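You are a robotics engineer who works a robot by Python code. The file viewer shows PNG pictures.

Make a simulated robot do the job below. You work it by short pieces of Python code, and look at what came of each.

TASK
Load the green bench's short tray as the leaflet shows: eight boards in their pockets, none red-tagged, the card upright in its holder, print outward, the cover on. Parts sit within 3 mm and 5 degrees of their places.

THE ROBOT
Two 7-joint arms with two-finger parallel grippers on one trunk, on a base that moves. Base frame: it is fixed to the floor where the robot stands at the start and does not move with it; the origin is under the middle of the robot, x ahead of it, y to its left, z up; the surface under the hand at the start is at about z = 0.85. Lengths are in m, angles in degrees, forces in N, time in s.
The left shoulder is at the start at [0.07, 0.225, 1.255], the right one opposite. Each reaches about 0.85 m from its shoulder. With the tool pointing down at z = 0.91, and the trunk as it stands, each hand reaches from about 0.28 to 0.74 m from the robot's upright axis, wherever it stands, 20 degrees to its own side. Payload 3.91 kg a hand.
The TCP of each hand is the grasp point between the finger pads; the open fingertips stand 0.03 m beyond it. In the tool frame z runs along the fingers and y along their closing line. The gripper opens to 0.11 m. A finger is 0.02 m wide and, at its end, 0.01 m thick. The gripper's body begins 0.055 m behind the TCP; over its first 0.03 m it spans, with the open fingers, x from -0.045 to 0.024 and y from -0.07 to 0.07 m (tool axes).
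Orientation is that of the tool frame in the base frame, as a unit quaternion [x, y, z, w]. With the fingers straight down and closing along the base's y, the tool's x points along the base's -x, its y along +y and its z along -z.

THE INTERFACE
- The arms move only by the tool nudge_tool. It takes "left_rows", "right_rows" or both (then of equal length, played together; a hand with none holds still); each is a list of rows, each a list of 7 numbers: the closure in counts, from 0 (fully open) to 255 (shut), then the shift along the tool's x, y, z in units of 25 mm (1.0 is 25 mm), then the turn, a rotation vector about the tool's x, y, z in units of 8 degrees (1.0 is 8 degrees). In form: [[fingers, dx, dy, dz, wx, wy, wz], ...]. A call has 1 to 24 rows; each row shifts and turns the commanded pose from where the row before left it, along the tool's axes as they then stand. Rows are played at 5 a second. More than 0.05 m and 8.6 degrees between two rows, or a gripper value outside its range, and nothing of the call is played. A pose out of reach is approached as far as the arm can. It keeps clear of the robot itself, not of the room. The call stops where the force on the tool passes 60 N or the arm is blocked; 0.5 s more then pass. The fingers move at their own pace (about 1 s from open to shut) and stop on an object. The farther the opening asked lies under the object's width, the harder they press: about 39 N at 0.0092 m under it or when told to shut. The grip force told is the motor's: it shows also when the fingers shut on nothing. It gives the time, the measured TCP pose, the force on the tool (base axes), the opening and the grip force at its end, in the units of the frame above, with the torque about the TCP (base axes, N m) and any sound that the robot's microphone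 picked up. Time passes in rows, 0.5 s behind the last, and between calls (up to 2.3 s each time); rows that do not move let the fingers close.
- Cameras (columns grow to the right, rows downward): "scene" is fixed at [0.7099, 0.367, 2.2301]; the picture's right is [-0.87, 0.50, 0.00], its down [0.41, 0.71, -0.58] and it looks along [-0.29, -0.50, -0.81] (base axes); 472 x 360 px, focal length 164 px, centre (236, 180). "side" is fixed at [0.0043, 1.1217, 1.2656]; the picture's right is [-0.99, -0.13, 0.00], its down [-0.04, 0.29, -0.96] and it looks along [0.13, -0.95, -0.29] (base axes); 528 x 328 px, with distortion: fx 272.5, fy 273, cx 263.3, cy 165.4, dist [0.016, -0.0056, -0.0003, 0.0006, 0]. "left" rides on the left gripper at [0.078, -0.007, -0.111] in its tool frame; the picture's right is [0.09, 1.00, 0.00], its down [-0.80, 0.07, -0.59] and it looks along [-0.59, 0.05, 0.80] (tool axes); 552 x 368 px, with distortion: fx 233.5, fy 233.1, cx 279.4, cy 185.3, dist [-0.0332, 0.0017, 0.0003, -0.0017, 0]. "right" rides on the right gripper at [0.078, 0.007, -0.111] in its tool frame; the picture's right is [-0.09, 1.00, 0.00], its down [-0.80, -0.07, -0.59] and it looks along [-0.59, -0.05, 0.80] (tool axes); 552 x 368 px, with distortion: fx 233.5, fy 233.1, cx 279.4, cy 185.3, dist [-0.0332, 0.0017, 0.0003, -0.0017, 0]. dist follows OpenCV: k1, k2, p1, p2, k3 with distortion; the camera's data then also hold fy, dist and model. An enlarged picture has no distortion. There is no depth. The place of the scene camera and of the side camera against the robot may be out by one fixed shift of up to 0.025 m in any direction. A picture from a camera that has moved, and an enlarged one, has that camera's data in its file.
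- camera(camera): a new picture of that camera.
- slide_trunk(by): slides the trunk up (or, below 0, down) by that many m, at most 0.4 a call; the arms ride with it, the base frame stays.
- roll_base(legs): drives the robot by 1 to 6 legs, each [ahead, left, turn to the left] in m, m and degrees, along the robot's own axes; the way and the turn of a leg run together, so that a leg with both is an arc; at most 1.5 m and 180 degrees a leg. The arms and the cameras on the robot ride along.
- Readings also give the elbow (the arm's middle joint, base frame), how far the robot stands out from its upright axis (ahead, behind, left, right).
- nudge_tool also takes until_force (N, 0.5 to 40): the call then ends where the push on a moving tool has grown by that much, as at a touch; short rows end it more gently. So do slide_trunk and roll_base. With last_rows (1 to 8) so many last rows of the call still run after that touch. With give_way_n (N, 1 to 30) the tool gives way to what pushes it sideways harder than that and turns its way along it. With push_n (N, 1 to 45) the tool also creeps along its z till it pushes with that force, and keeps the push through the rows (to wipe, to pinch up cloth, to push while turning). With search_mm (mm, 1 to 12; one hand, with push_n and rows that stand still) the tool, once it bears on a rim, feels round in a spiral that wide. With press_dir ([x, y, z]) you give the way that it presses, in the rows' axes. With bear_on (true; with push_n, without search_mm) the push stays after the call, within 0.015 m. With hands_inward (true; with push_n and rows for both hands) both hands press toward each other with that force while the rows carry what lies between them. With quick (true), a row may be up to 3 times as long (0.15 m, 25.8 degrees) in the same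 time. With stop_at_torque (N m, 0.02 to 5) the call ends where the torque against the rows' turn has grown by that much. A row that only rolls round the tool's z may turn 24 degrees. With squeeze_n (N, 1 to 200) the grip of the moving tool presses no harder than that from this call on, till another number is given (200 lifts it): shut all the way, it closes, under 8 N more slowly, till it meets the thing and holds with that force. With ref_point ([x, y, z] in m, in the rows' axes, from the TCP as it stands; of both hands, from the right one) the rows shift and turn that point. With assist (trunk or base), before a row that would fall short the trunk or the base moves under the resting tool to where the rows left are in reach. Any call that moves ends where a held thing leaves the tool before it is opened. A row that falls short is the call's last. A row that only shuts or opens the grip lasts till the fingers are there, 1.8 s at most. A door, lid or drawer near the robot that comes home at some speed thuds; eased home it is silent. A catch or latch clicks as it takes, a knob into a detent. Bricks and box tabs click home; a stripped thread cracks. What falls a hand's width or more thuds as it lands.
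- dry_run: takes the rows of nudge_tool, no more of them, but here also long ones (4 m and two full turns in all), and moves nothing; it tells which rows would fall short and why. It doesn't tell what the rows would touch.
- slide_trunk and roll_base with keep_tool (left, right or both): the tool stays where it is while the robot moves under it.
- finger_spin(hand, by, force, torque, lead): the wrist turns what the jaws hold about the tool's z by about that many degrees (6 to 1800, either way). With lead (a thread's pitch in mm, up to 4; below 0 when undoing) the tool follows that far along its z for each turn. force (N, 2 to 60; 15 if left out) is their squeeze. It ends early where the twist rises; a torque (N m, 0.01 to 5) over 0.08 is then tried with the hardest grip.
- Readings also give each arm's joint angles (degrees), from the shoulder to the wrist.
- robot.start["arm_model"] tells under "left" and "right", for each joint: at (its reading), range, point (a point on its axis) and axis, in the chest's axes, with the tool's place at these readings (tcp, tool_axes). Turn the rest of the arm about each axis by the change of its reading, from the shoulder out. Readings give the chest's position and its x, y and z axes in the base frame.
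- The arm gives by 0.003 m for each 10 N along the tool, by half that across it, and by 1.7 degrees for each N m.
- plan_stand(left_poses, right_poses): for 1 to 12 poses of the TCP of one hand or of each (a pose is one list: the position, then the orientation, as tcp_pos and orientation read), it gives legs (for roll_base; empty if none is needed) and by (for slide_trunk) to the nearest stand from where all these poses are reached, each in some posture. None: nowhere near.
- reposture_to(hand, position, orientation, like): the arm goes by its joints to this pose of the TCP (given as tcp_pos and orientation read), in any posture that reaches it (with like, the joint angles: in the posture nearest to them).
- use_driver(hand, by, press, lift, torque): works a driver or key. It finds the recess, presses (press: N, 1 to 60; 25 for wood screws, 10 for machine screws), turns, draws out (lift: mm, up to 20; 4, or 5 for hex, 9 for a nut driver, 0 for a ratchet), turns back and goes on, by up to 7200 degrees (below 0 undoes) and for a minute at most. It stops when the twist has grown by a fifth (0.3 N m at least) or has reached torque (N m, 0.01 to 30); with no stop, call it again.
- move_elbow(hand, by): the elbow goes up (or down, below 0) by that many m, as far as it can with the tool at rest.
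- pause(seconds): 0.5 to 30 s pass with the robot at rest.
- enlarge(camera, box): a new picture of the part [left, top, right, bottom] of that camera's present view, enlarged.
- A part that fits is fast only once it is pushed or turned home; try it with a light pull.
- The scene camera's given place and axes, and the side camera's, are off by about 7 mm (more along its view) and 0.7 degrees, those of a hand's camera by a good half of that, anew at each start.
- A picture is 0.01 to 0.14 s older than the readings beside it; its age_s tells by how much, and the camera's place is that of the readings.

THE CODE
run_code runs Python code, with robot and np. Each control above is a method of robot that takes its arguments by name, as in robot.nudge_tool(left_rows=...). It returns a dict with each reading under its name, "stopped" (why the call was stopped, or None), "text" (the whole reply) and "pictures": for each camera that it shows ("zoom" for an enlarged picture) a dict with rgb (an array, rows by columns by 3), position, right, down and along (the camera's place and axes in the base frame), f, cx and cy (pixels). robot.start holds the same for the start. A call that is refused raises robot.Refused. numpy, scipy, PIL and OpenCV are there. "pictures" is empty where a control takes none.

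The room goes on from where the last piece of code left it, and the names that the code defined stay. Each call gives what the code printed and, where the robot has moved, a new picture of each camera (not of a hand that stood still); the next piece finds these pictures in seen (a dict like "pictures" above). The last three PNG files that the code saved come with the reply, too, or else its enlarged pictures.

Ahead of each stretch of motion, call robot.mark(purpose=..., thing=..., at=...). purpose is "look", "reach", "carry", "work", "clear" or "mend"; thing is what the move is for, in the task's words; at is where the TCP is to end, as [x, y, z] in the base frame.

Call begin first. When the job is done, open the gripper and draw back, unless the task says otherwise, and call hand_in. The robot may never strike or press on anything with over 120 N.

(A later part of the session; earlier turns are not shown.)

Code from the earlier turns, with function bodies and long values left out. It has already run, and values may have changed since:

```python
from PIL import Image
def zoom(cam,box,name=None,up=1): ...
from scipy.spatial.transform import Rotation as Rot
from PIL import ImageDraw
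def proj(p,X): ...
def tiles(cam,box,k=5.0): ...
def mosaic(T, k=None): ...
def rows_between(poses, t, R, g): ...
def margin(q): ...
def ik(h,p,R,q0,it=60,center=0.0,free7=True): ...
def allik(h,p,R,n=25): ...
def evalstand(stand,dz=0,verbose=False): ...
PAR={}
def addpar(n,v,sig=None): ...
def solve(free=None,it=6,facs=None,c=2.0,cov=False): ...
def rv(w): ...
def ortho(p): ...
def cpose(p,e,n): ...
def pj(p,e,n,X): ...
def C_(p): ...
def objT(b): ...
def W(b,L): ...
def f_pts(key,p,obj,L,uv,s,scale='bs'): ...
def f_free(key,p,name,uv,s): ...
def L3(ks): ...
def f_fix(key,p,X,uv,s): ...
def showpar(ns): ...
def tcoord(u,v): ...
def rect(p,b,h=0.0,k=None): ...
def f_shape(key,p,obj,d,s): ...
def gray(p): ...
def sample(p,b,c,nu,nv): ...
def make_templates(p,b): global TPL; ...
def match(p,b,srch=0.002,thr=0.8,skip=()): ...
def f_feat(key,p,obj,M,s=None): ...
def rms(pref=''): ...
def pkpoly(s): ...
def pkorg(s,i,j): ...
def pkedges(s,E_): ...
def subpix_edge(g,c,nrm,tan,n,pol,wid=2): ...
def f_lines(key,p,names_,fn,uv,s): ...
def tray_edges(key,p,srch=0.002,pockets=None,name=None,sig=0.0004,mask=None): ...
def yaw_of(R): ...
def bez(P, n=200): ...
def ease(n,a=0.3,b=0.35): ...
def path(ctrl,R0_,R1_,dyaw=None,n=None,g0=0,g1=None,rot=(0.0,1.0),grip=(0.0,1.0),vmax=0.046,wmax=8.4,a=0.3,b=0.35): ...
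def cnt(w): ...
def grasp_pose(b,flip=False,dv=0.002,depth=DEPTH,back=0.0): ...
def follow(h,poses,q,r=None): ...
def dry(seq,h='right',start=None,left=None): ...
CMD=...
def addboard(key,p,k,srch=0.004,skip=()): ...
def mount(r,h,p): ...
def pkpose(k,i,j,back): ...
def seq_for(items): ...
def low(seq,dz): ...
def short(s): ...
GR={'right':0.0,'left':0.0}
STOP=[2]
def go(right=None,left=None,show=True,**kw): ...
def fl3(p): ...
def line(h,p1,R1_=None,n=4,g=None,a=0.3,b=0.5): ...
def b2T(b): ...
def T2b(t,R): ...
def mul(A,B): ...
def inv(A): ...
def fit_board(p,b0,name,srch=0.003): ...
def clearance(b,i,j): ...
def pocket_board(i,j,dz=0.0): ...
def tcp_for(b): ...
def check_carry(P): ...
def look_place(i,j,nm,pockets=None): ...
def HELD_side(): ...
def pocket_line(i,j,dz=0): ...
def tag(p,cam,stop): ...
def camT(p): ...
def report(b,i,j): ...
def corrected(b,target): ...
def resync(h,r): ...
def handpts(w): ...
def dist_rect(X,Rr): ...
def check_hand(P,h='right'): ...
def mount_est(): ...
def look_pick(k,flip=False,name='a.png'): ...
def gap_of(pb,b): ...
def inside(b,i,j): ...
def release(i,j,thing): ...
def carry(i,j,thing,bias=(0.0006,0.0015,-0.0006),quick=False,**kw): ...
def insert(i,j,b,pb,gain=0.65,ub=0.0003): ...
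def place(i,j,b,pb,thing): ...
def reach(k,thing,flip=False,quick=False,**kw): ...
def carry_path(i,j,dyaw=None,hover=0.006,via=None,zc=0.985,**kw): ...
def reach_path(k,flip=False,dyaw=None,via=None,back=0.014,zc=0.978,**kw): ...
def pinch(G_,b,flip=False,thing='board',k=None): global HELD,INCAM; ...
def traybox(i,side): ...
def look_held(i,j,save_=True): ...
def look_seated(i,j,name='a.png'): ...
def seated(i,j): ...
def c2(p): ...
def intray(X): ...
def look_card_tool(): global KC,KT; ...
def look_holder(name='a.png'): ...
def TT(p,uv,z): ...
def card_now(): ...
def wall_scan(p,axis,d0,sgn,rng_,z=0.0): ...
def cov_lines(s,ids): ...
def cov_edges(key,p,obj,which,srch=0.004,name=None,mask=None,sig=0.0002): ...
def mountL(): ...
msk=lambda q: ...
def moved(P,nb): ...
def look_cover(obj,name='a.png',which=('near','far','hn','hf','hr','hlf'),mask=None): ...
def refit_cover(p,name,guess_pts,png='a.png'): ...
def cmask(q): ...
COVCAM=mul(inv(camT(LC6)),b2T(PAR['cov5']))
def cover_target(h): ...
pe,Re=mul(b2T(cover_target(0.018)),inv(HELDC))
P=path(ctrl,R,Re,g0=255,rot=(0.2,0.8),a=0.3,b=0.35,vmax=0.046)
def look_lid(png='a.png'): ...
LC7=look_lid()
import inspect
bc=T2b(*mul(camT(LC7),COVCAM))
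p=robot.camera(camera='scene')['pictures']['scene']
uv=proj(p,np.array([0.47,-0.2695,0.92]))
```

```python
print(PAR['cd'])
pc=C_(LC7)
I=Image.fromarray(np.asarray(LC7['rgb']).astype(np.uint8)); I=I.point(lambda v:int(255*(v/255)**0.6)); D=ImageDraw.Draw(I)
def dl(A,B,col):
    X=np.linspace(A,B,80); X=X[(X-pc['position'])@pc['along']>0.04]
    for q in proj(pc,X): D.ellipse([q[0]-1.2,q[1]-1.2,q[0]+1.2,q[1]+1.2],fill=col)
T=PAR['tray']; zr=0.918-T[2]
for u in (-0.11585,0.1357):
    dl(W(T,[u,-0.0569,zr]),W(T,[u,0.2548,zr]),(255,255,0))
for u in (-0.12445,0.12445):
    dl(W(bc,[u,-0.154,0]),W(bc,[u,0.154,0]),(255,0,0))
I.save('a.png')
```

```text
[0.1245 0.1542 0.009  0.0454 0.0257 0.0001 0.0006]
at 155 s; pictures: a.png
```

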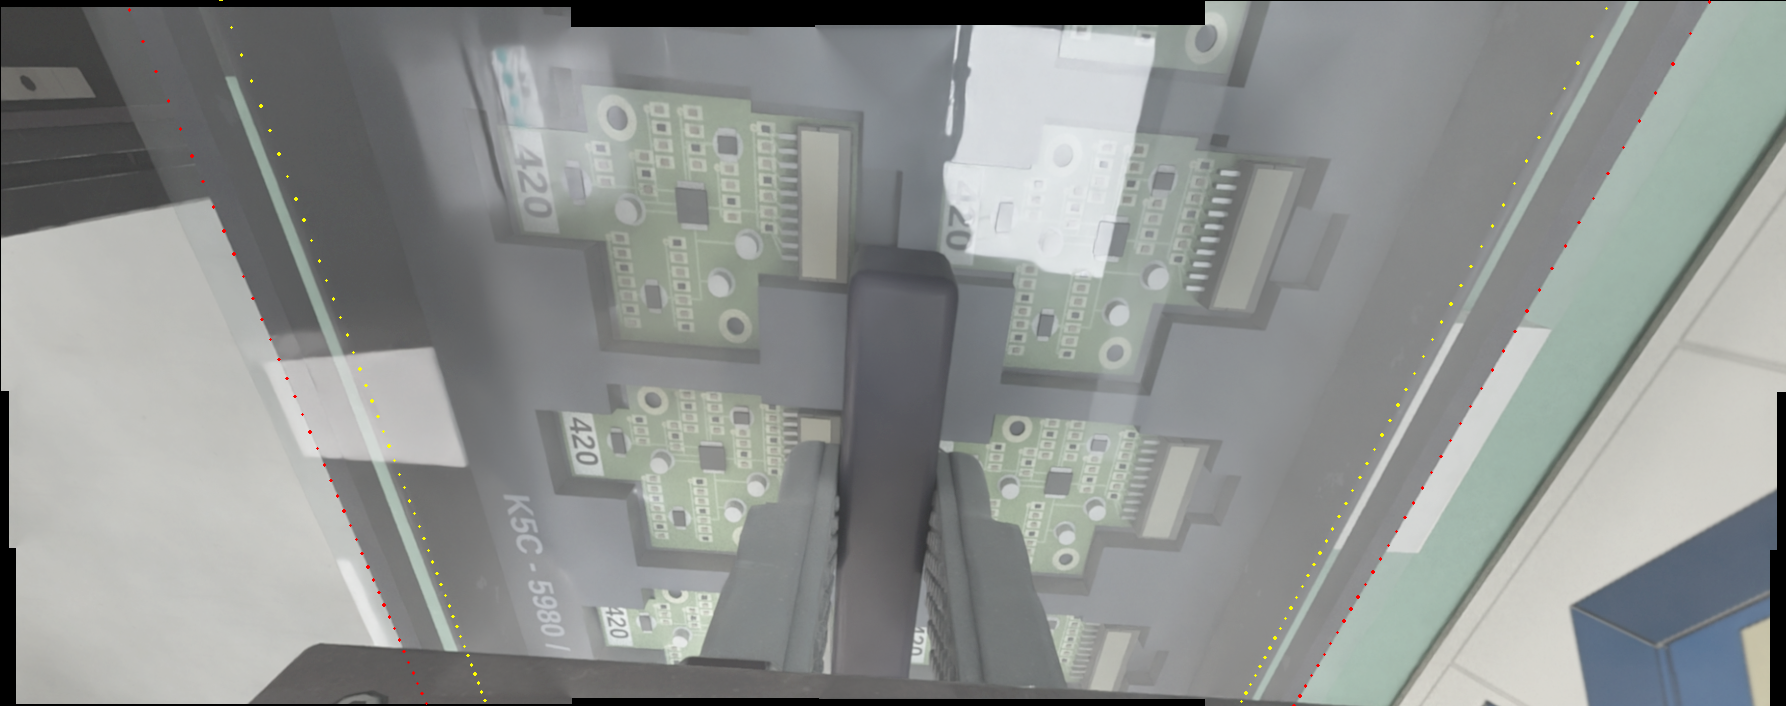

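```python
tg=cover_target(0.012)
Pn=mul(mul(b2T(tg),inv(b2T(bc))),CMD['left'])
p0,R0=CMD['left']
gain=0.8
pn=p0+gain*(Pn[0]-p0); pn[2]=Pn[0][2]
Rn=Rot.from_rotvec(gain*(Pn[1]*R0.inv()).as_rotvec())*R0
print(pn-p0, np.degrees((Rn*R0.inv()).as_rotvec()))
robot.mark(purpose='carry',thing='cover onto the tray',at=[0.4703,-0.2695,0.9564])
r=go(left=line('left',pn,Rn,n=4),until_force=5)
LC8=look_lid('a.png')
bc=T2b(*mul(camT(LC8),COVCAM)); print(bc,tg,(bc-tg)[:3]*1000,np.degrees((bc-tg)[3:]))
zoom('side',[165,130,260,185],'b.png',1.5)
```

```text
[ 0.0001 -0.0014 -0.011 ] [ 0.4333 -0.162   0.2938]
left t 156.3 pos [ 0.4692 -0.2698  0.9675] err mm [-0.8  1.7  4.1] deg [-0.5   0.27 -0.04] F [-0.1, 0.5, -3.4] M [-0.07, 0.02, -0.01] w 0.0176 g 38.9 q [102.5, -12.8, -106.6, 99.3, -68.6, 8.6, 103.1]
STOPPED None {"left joints allow a turn about the tool's z of": [90.0, -70.0]}
edges 14 {'te68': 0.15}
n_left_68 [ 0.11 -0.04 -0.07] [-0.7 -1.5  0.2]
[ 0.4697 -0.2688  0.9292  0.107   0.0022 -0.0015] [ 0.4703 -0.2695  0.93    0.1048  0.      0.    ] [-0.5509  0.7576 -0.8048] [ 0.125   0.1251 -0.086 ]
at 156 s; pictures: scene, left, side, a.png, b.png
```

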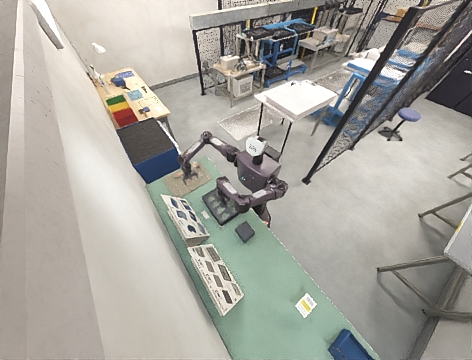

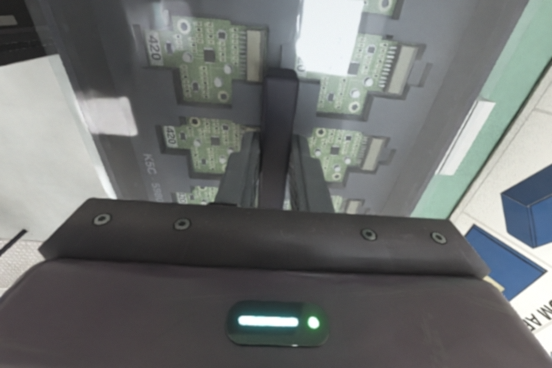

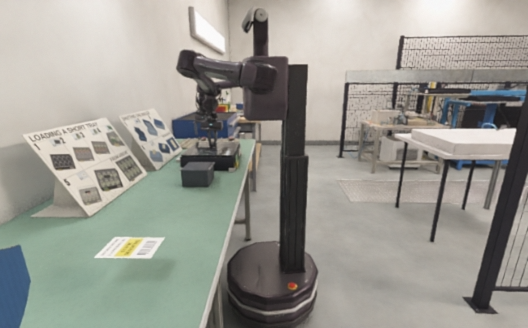

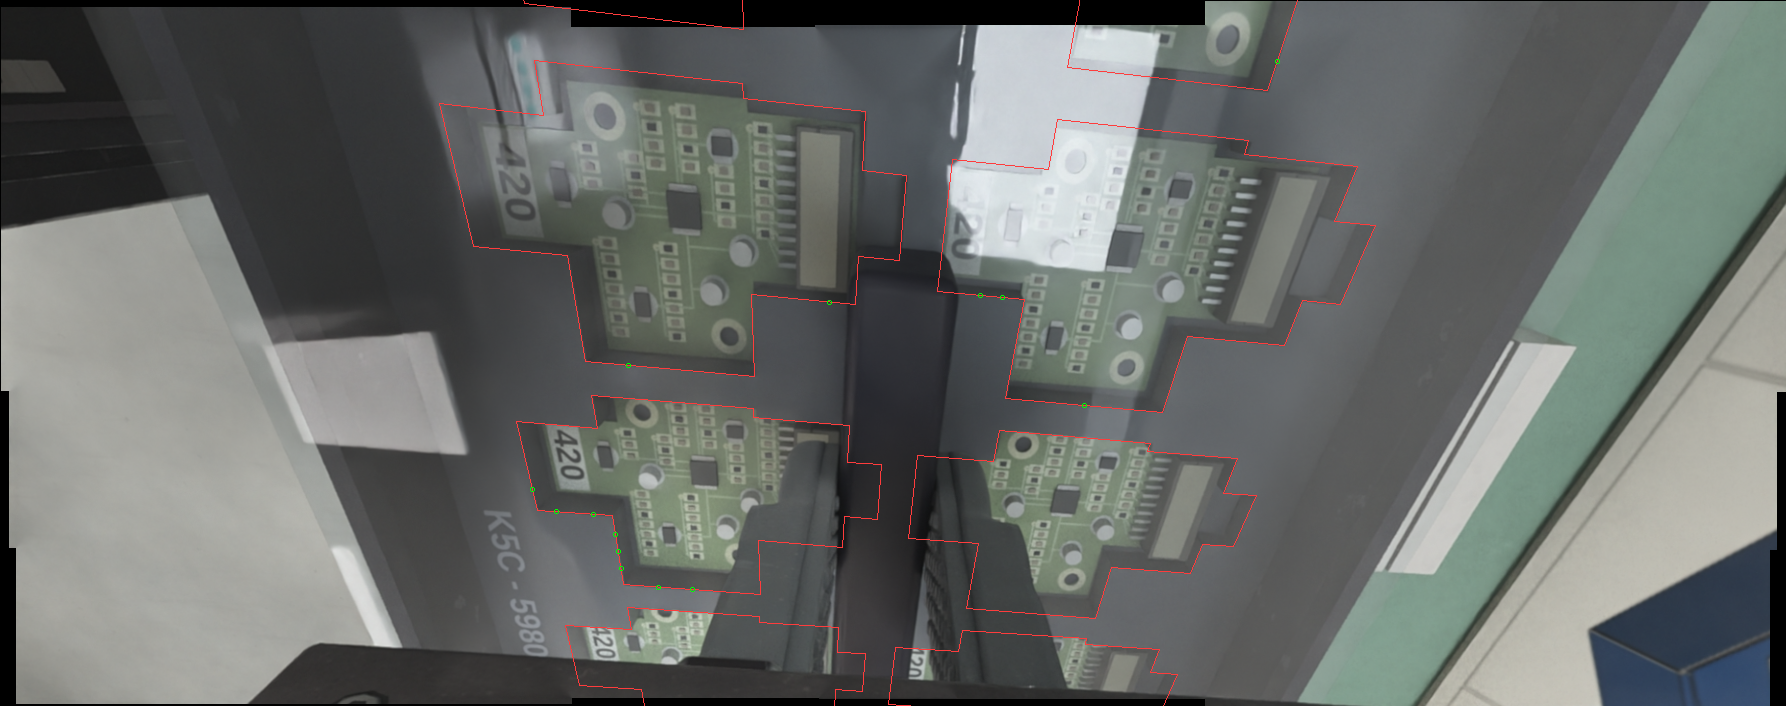

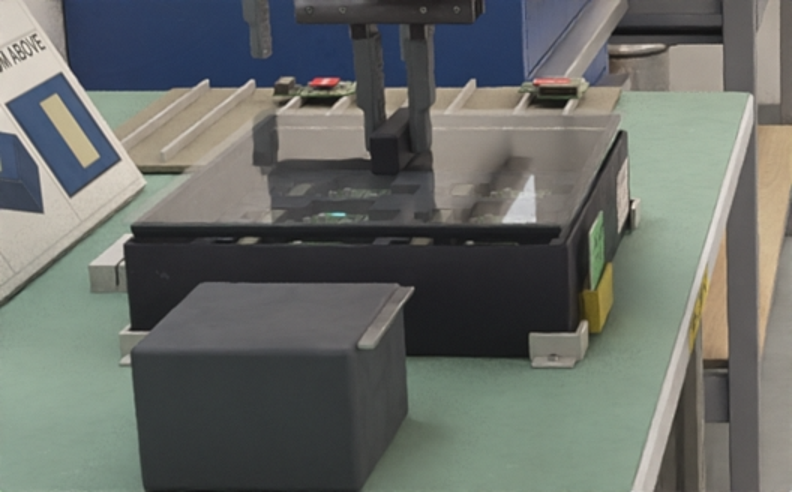

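```python
p0,R0=CMD['left']
pn=p0+np.array([0.0004,-0.0005,-0.016])
P=[(p0+(pn-p0)*np.array([min(1,2.5*f),min(1,2.5*f),f]),R0,255) for f in np.linspace(0,1,9)[1:]]
r=go(left=P,until_force=7)
print(r['text'])
LC9=look_lid('a.png')
bc=T2b(*mul(camT(LC9),COVCAM)); tg=cover_target(0); print(bc,tg,(bc-tg)[:3]*1000,np.degrees((bc-tg)[3:]))
zoom('side',[165,130,260,185],'b.png',1.5)
```

```text
left t 158.6 pos [ 0.4725 -0.2715  0.9568] err mm [2.1 0.5 9.4] deg [-0.5   0.27 -0.04] F [-0.5, -0.2, -1.0] M [0.03, -0.06, -0.03] w 0.0176 g 38.7 q [101.2, -13.6, -107.9, 98.0, -67.9, 7.7, 102.4]
STOPPED stopped in row 8 (left hand): the force on the tool changed by as much as was asked; the commanded pose now lies on the row's line, as far along as the tool got {"left joints allow a turn about the tool's z of": [90.0, -70.0], 'stopped in row 8 (left hand)': "the force on the tool changed by as much as was asked; the commanded pose now lies on the row's line, as far along as the tool got"}
time: 158.6
left_tcp_pos: [0.4725, -0.2715, 0.9568]
left_orientation: [0.667, 0.745, -0.001, 0.002]
left_wrist_force: [-0.5, -0.2, -1.0]
left_moment: [0.03, -0.06, -0.03]
left_width: 0.0176
left_grasp_force: 38.7
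left_joint angles: [101.2, -13.6, -107.9, 98.0, -67.9, 7.7, 102.4]
left_elbow: [0.4509, 0.0009, 1.3223]
right_tcp_pos: [0.6293, -0.6032, 0.9636]
right_orientation: [0.699, 0.715, 0.0, -0.003]
right_wrist_force: [-0.8, -0.2, 0.0]
right_moment: [0.01, -0.03, 0.01]
right_width: 0.1098
right_grasp_force: 0.1
right_joint angles: [102.8, 91.5, -110.7, 101.8, -82.2, -1.9, -155.9]
right_elbow: [0.3604, -0.7098, 1.2696]
left joints allow a turn about the tool's z of: [90.0, -70.0]
trunk travel left (down, up): [-0.77, 0.17]
robot x, y, heading: [0.1479, -0.2229, 15.2]
stands out: [0.437, 0.265, 0.288, 0.586]
chest position: [0.1514, -0.2261, 1.2745]
chest axes: [[0.965, 0.2624, -0.0032], [-0.2624, 0.965, 0.0029], [0.0038, -0.002, 1.0]]
stopped in row 8 (left hand): the force on the tool changed by as much as was asked; the commanded pose now lies on the row's line, as far along as the tool got
edges 9 {'te69': 0.48}
n_left_69 [ 0.01  0.05 -0.04] [ 0.5 -0.4 -0.5]
[ 0.4734 -0.27    0.9178  0.107  -0.0007 -0.0008] [ 0.4703 -0.2695  0.918   0.1048  0.      0.    ] [ 3.1642 -0.5092 -0.1771] [ 0.1248 -0.0414 -0.0457]
at 159 s; pictures: scene, left, side, a.png, b.png
```

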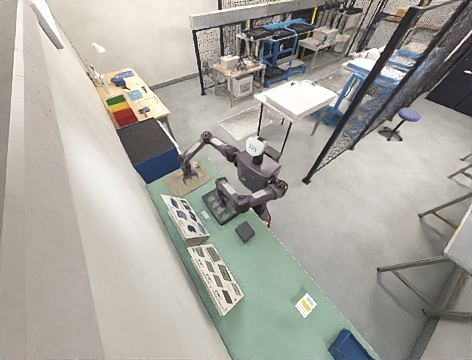

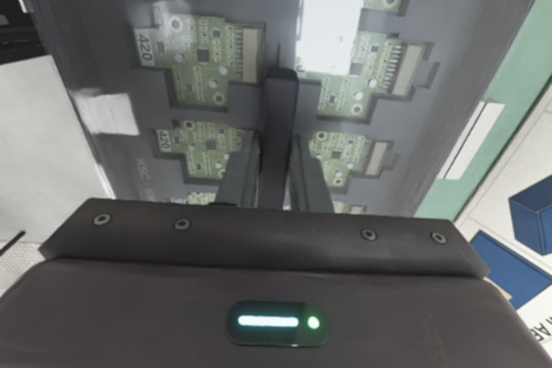

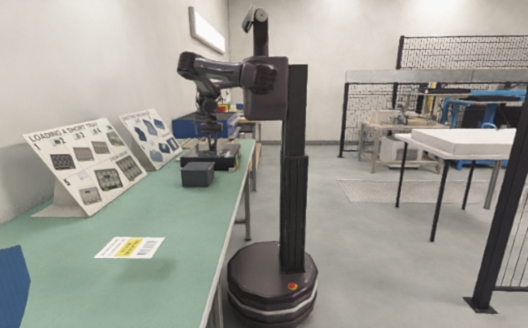

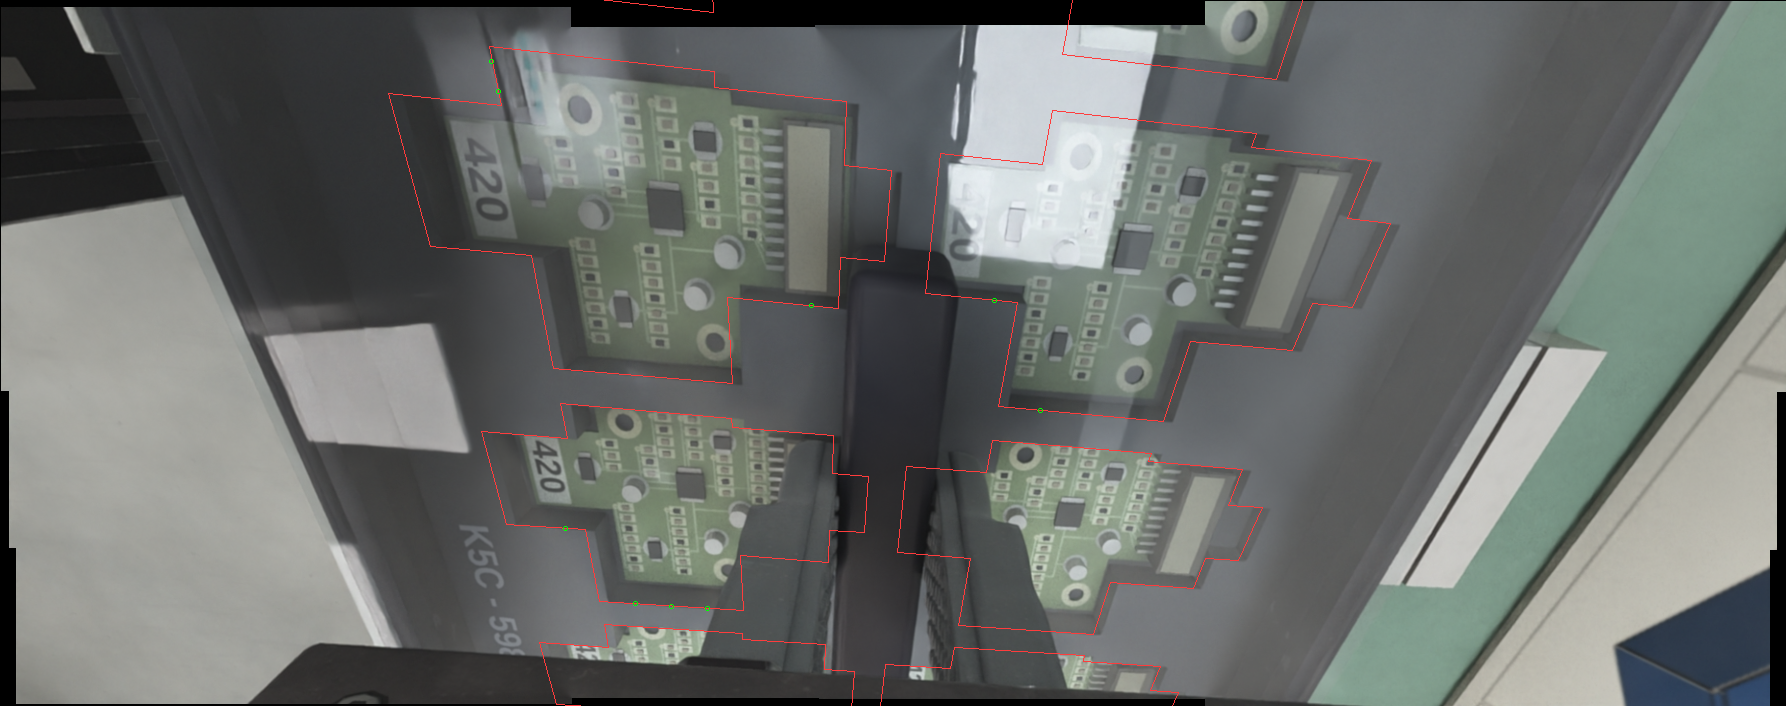

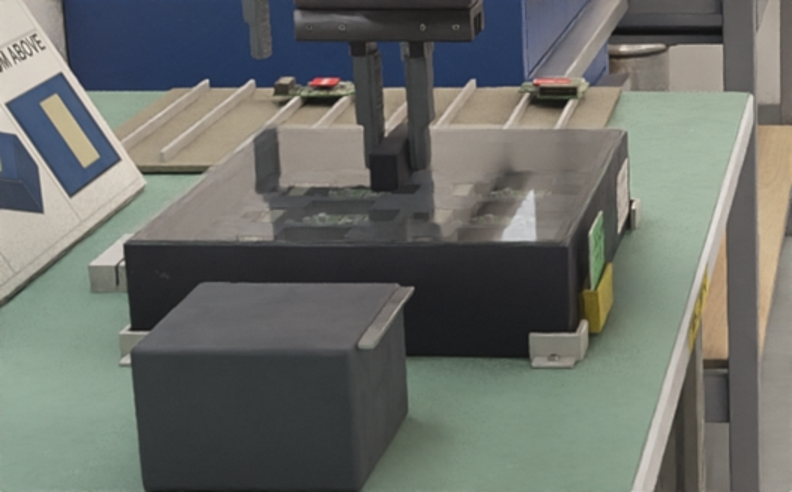

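```python
zoom('side',[172,140,216,172],'a.png',2)
zoom('side',[212,138,256,172],'b.png',2)
zoom('scene',[192,180,256,232],'c.png',2)
```

```text
at 159 s; pictures: a.png, b.png, c.png
```

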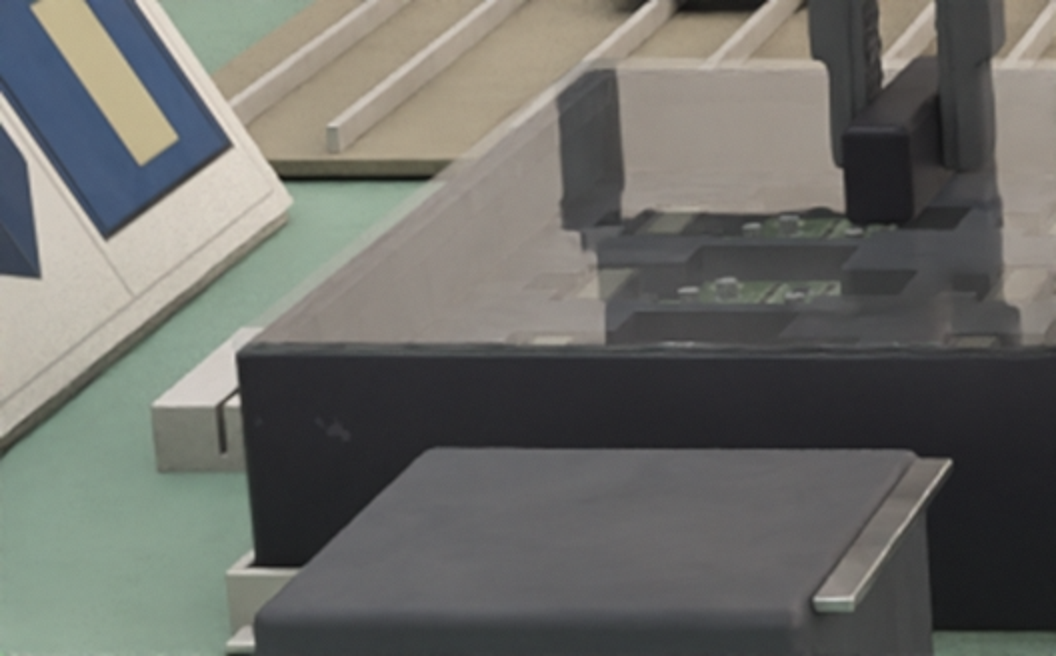

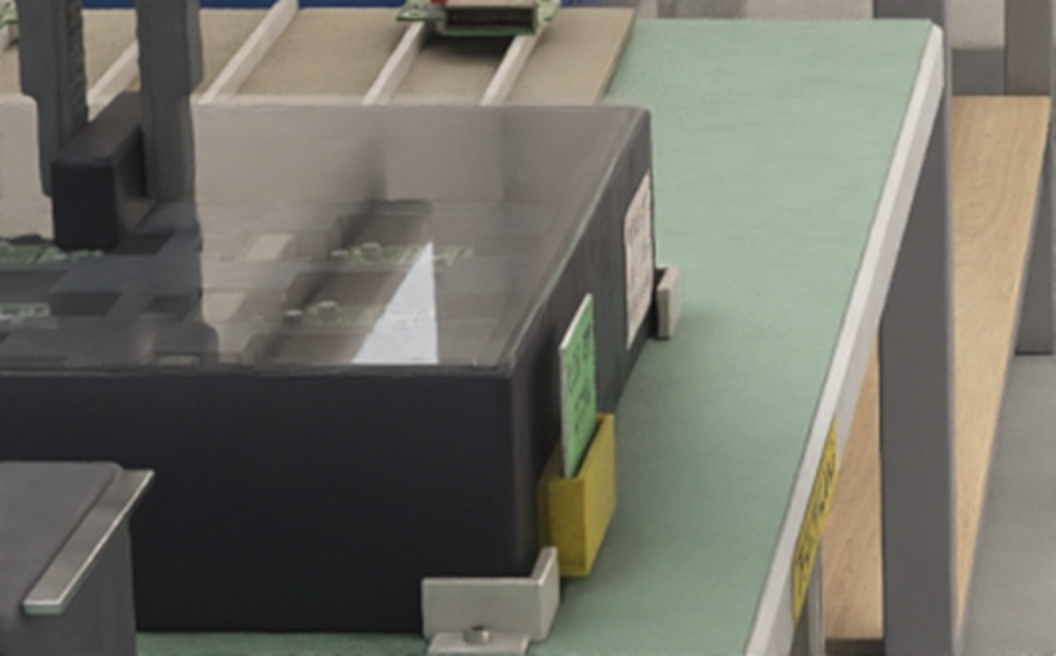

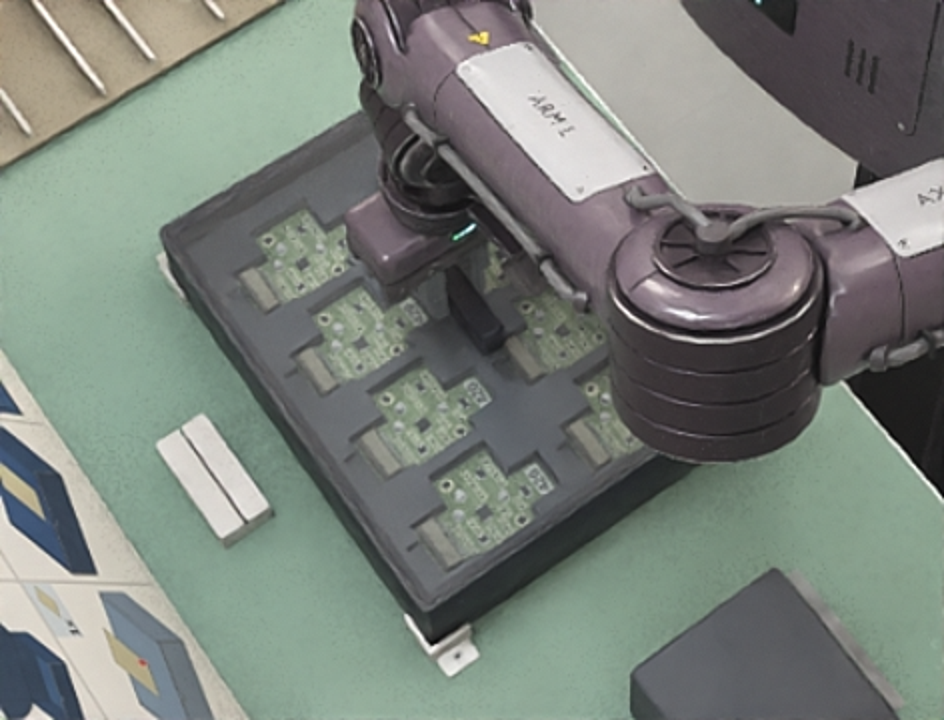

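```python
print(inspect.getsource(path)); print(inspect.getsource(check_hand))
p0,R0=CMD['left']; p0=np.array([p0[0],p0[1],0.9525]); CMD['left']=(p0,R0)
pend=np.array([0.46,-0.14,1.06])
P=[(p0,R0,cnt(0.05))]*3+path([p0,p0+[0,0,0.06],p0+[0,0.02,0.10],pend],R0,R0,cnt(0.05),0,n=9)
for q in P: print(np.round(q[0],4),q[2])
print(check_hand(P,'left'))
print(robot.dry_run(left_rows=rows_between(P,*CMD['left'],GR['left']))['text'])
```

```text
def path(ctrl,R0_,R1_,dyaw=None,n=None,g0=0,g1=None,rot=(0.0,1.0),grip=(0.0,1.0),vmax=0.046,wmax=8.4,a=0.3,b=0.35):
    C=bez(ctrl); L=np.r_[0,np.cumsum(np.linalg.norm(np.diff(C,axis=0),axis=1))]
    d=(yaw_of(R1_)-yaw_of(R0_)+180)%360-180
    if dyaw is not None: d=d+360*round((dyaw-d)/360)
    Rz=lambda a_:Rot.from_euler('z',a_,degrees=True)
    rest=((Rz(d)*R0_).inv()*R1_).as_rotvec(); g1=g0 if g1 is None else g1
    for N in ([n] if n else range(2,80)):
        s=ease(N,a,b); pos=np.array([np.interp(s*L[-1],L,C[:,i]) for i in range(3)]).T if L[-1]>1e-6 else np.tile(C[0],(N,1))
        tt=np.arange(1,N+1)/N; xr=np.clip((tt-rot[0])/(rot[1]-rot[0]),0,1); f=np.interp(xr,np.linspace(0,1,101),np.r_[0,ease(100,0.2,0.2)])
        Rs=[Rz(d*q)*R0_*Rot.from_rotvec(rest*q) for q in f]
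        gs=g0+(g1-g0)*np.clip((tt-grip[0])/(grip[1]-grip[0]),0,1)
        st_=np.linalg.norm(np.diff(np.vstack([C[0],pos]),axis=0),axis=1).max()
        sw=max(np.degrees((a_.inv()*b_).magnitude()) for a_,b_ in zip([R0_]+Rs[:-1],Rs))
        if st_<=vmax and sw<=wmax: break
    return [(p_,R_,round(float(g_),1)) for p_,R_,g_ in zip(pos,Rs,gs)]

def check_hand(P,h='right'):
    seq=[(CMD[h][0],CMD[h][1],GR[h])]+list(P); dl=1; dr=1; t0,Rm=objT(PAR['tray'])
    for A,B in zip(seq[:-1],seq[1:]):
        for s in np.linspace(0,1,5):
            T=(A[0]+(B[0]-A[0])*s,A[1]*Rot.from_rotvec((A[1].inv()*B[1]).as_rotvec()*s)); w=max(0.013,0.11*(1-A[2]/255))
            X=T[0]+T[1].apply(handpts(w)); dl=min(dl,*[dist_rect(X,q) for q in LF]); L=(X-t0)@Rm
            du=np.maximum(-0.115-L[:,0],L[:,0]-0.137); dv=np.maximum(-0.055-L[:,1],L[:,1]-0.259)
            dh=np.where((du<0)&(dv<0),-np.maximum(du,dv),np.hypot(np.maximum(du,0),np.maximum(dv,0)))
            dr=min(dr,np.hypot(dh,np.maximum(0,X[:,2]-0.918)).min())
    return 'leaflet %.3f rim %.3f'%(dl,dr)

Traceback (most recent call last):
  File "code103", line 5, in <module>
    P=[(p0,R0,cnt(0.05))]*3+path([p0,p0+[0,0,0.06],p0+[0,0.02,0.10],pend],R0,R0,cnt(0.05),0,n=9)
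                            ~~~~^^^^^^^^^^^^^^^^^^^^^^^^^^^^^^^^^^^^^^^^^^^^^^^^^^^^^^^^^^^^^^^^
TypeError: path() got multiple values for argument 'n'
at 159 s; pictures: none, as the robot has not moved
```

```python
P=[(p0,R0,cnt(0.05))]*4+path([p0,p0+[0,0,0.06],p0+[0,0.02,0.10],pend],R0,R0,g0=cnt(0.05),g1=0,n=9)
for q in P: print(np.round(q[0],4),q[2])
print(check_hand(P,'left'))
print(robot.dry_run(left_rows=rows_between(P,*CMD['left'],GR['left']))['text'])
```

```text
[ 0.4704 -0.272   0.9525] 139.1
[ 0.4704 -0.272   0.9525] 139.1
[ 0.4704 -0.272   0.9525] 139.1
[ 0.4704 -0.272   0.9525] 139.1
[ 0.4704 -0.2718  0.9611] 123.6
[ 0.4704 -0.2697  0.9824] 108.2
[ 0.47   -0.2611  1.0085] 92.7
[ 0.4688 -0.2433  1.0301] 77.3
[ 0.467  -0.2192  1.0443] 61.8
[ 0.4647 -0.1924  1.0528] 46.4
[ 0.4624 -0.1665  1.0574] 30.9
[ 0.4607 -0.1474  1.0594] 15.5
[ 0.46 -0.14  1.06] 0.0
leaflet 0.221 rim 0.088
every row is in reach
at 159 s; pictures: scene, side
```

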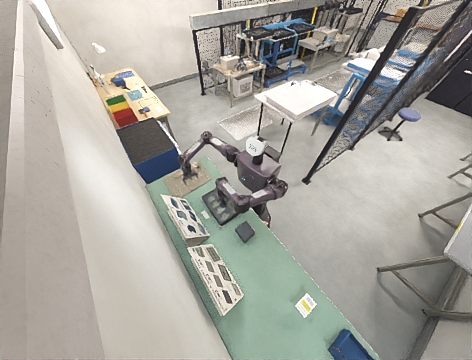

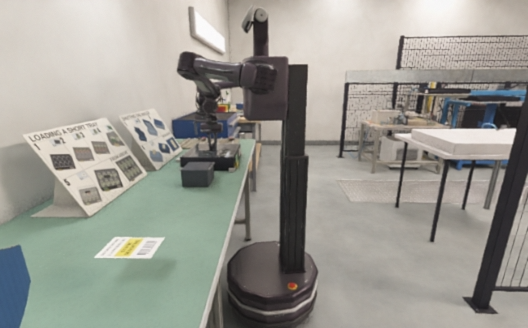

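```python
robot.mark(purpose='clear',thing='cover',at=[0.46,-0.14,1.06])
r=go(left=P[2:])
print(r['text'])
zoom('side',[165,125,260,185],'a.png',1.5)
zoom('scene',[188,176,260,236],'b.png',2)
LCF=mosaic(tiles('left',[0,0,552,215],3.2)); Image.fromarray(np.asarray(LCF['rgb']).astype(np.uint8)).save('c.png')
```

```text
left t 161.8 pos [ 0.4589 -0.1376  1.0635] err mm [-1.1  2.4  3.5] deg [-0.49  0.11 -0.29] F [0.3, -0.2, -0.3] M [0.0, -0.01, -0.01] w 0.1096 g 0.1 q [117.3, 15.0, -102.7, 122.8, -70.7, 18.8, 99.0]
STOPPED None {"left joints allow a turn about the tool's z of": [290.0, -70.0]}
time: 161.8
left_tcp_pos: [0.4589, -0.1376, 1.0635]
left_orientation: [0.669, 0.744, 0.0, 0.003]
left_wrist_force: [0.3, -0.2, -0.3]
left_moment: [0.0, -0.01, -0.01]
left_width: 0.1096
left_grasp_force: 0.1
left_joint angles: [117.3, 15.0, -102.7, 122.8, -70.7, 18.8, 99.0]
left_elbow: [0.393, 0.1381, 1.406]
right_tcp_pos: [0.6292, -0.603, 0.9638]
right_orientation: [0.699, 0.715, 0.0, -0.003]
right_wrist_force: [-0.5, -0.7, 0.0]
right_moment: [-0.01, 0.05, -0.01]
right_width: 0.1098
right_grasp_force: 0.1
right_joint angles: [102.8, 91.5, -110.7, 101.6, -82.2, -1.8, -156.1]
right_elbow: [0.3635, -0.7109, 1.2706]
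left joints allow a turn about the tool's z of: [290.0, -70.0]
trunk travel left (down, up): [-0.77, 0.17]
robot x, y, heading: [0.1479, -0.2229, 15.2]
stands out: [0.437, 0.265, 0.35, 0.584]
chest position: [0.151, -0.2237, 1.274]
chest axes: [[0.965, 0.2624, -0.0033], [-0.2624, 0.965, 0.0017], [0.0036, -0.0008, 1.0]]
at 162 s; pictures: scene, left, side, a.png, b.png, c.png
```

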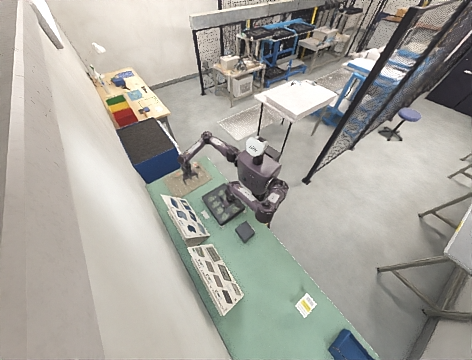

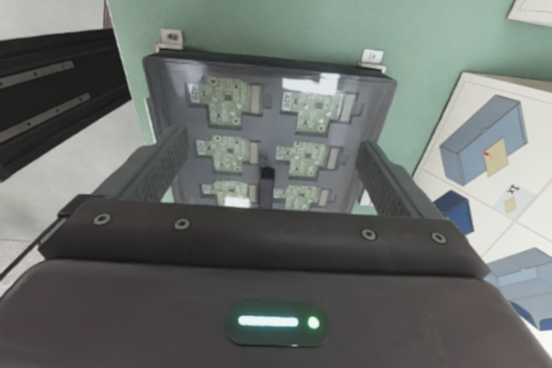

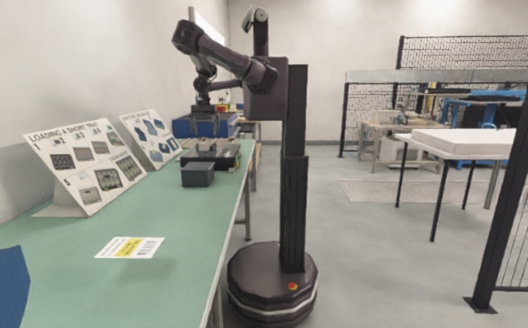

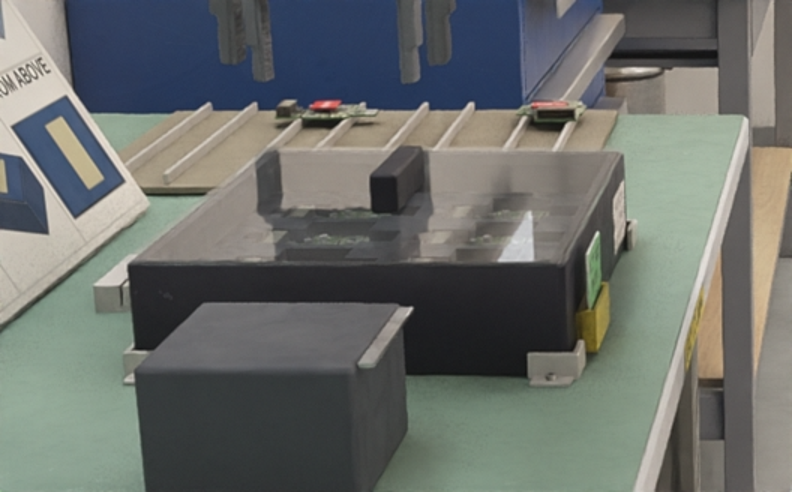

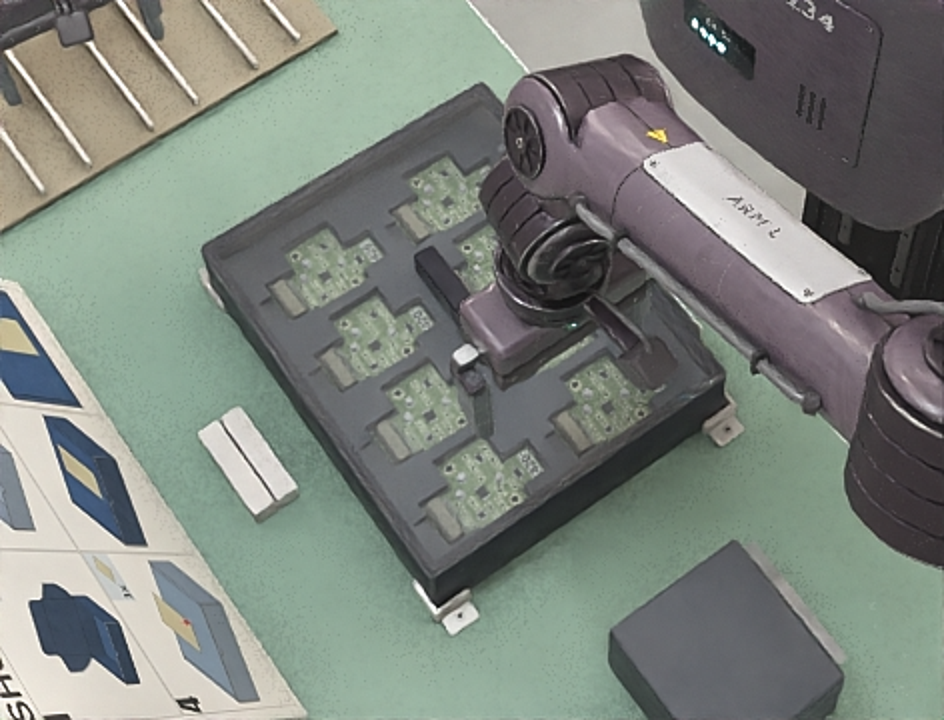

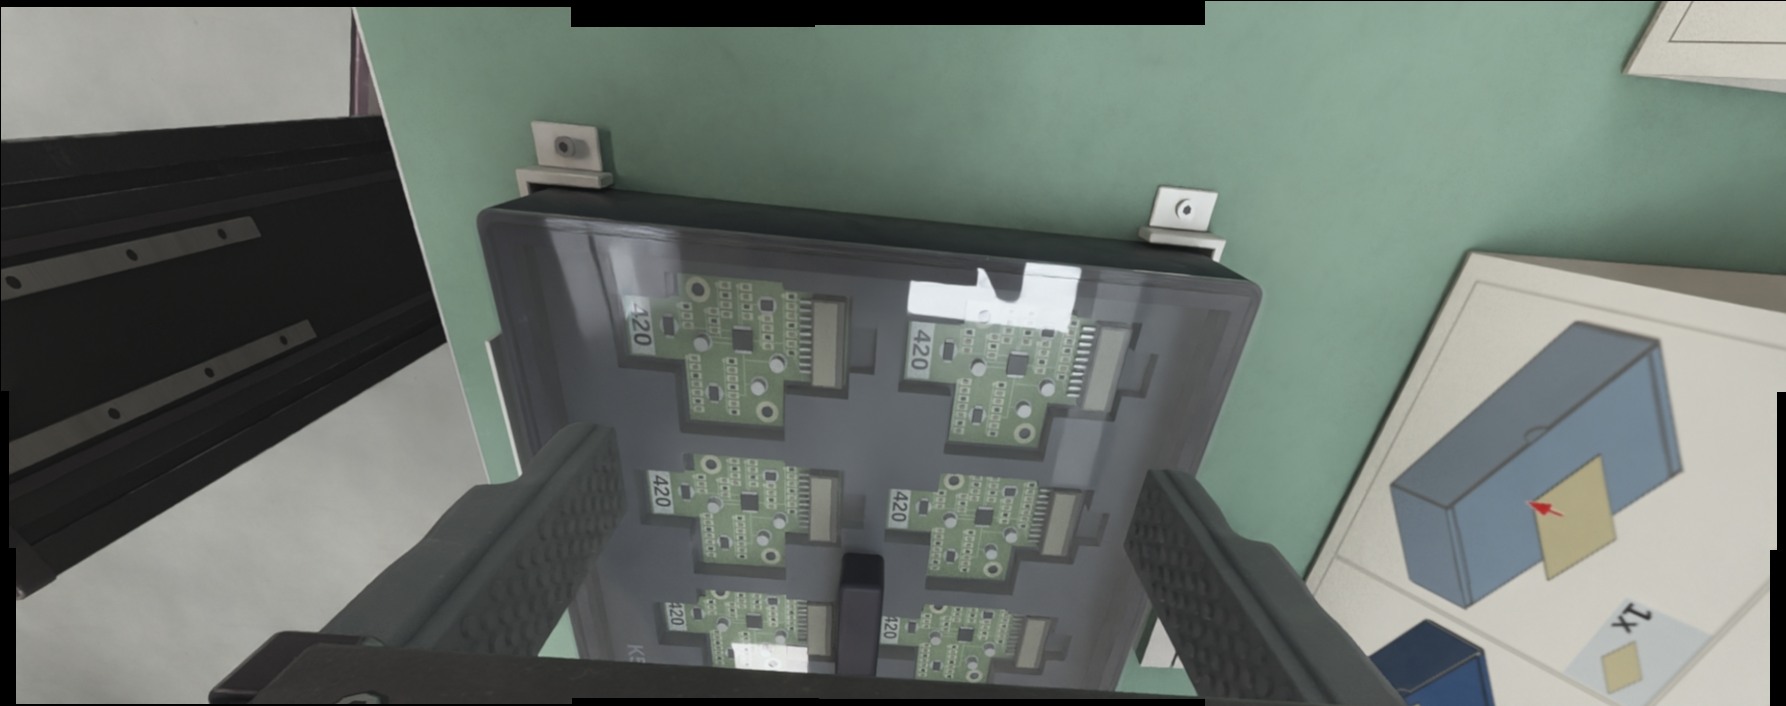

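```python
zoom('side',[20,120,150,220],'a.png',2.2)
s0=np.asarray(robot.start['pictures']['scene']['rgb']).astype(np.uint8); s1=np.asarray(robot.camera(camera='scene')['pictures']['scene']['rgb']).astype(np.uint8)
im=np.hstack([s0[120:360,130:390],s1[120:360,130:390]]); Image.fromarray(im).resize((1560,720),Image.BICUBIC).save('b.png')
s0=np.asarray(robot.start['pictures']['side']['rgb']).astype(np.uint8); s1=np.asarray(robot.camera(camera='side')['pictures']['side']['rgb']).astype(np.uint8)
im=np.hstack([s0[80:280,0:280],s1[80:280,0:280]]); Image.fromarray(im).resize((1680,600),Image.BICUBIC).save('c.png')
```

```text
at 162 s; pictures: a.png, b.png, c.png
```

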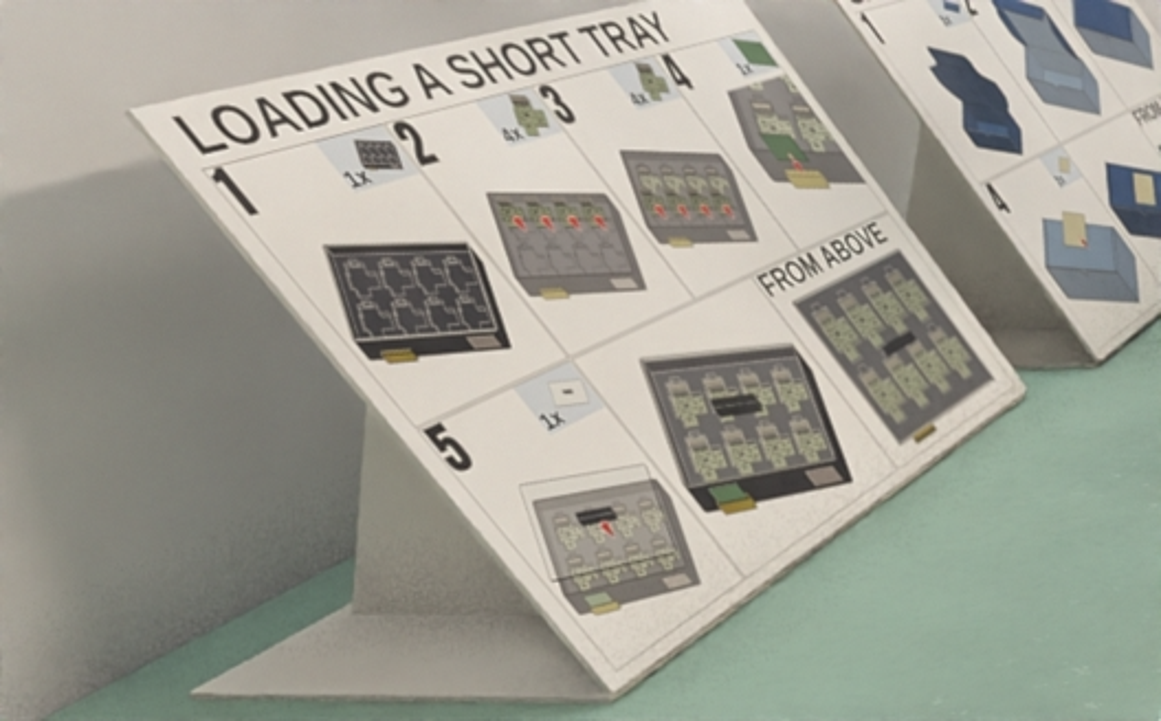

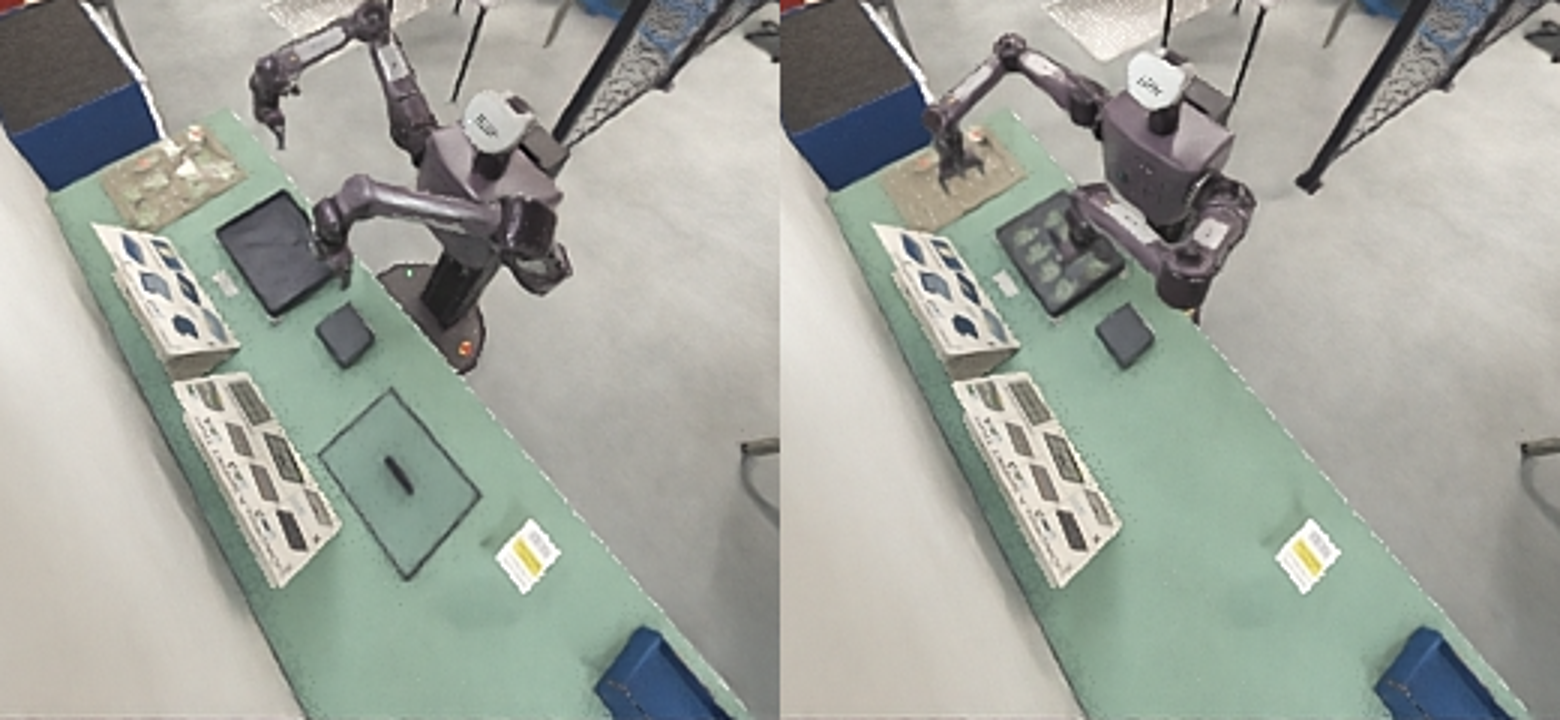

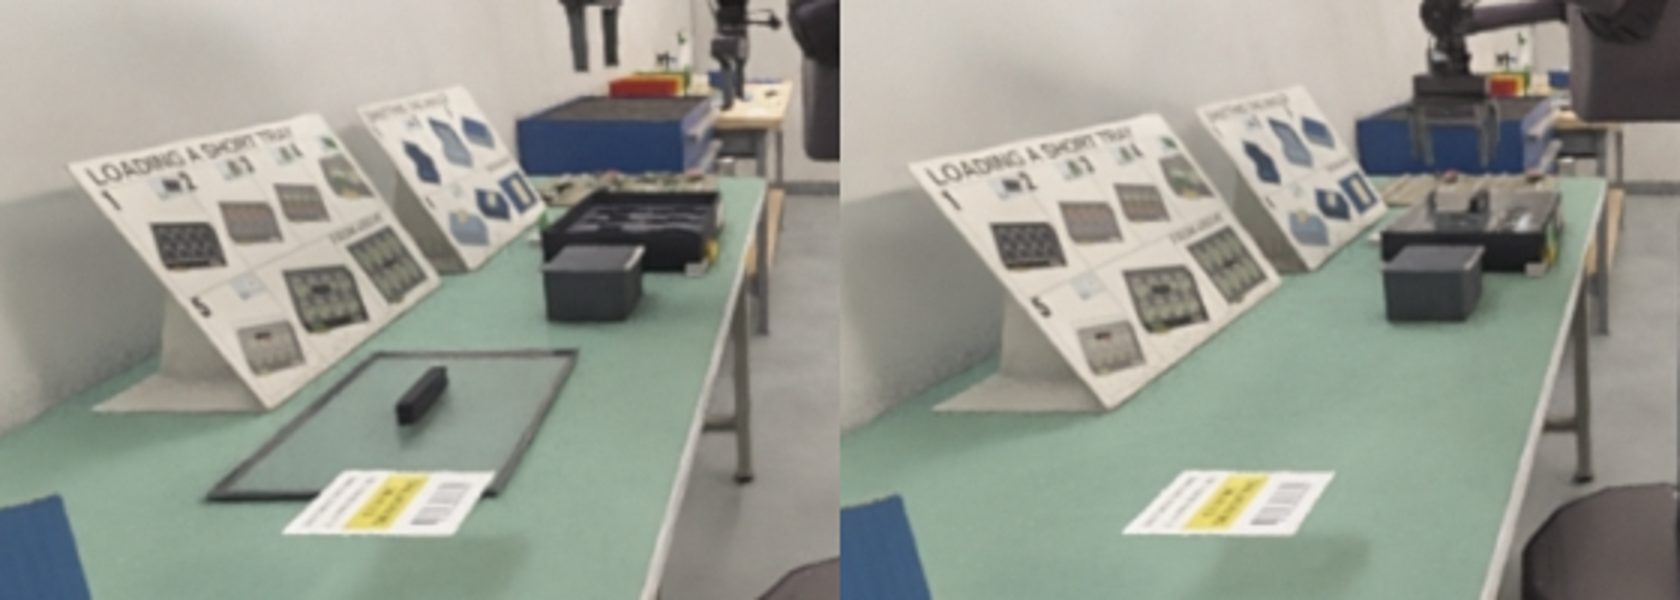

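Request:
hand_in()

```text
Handed in.
```

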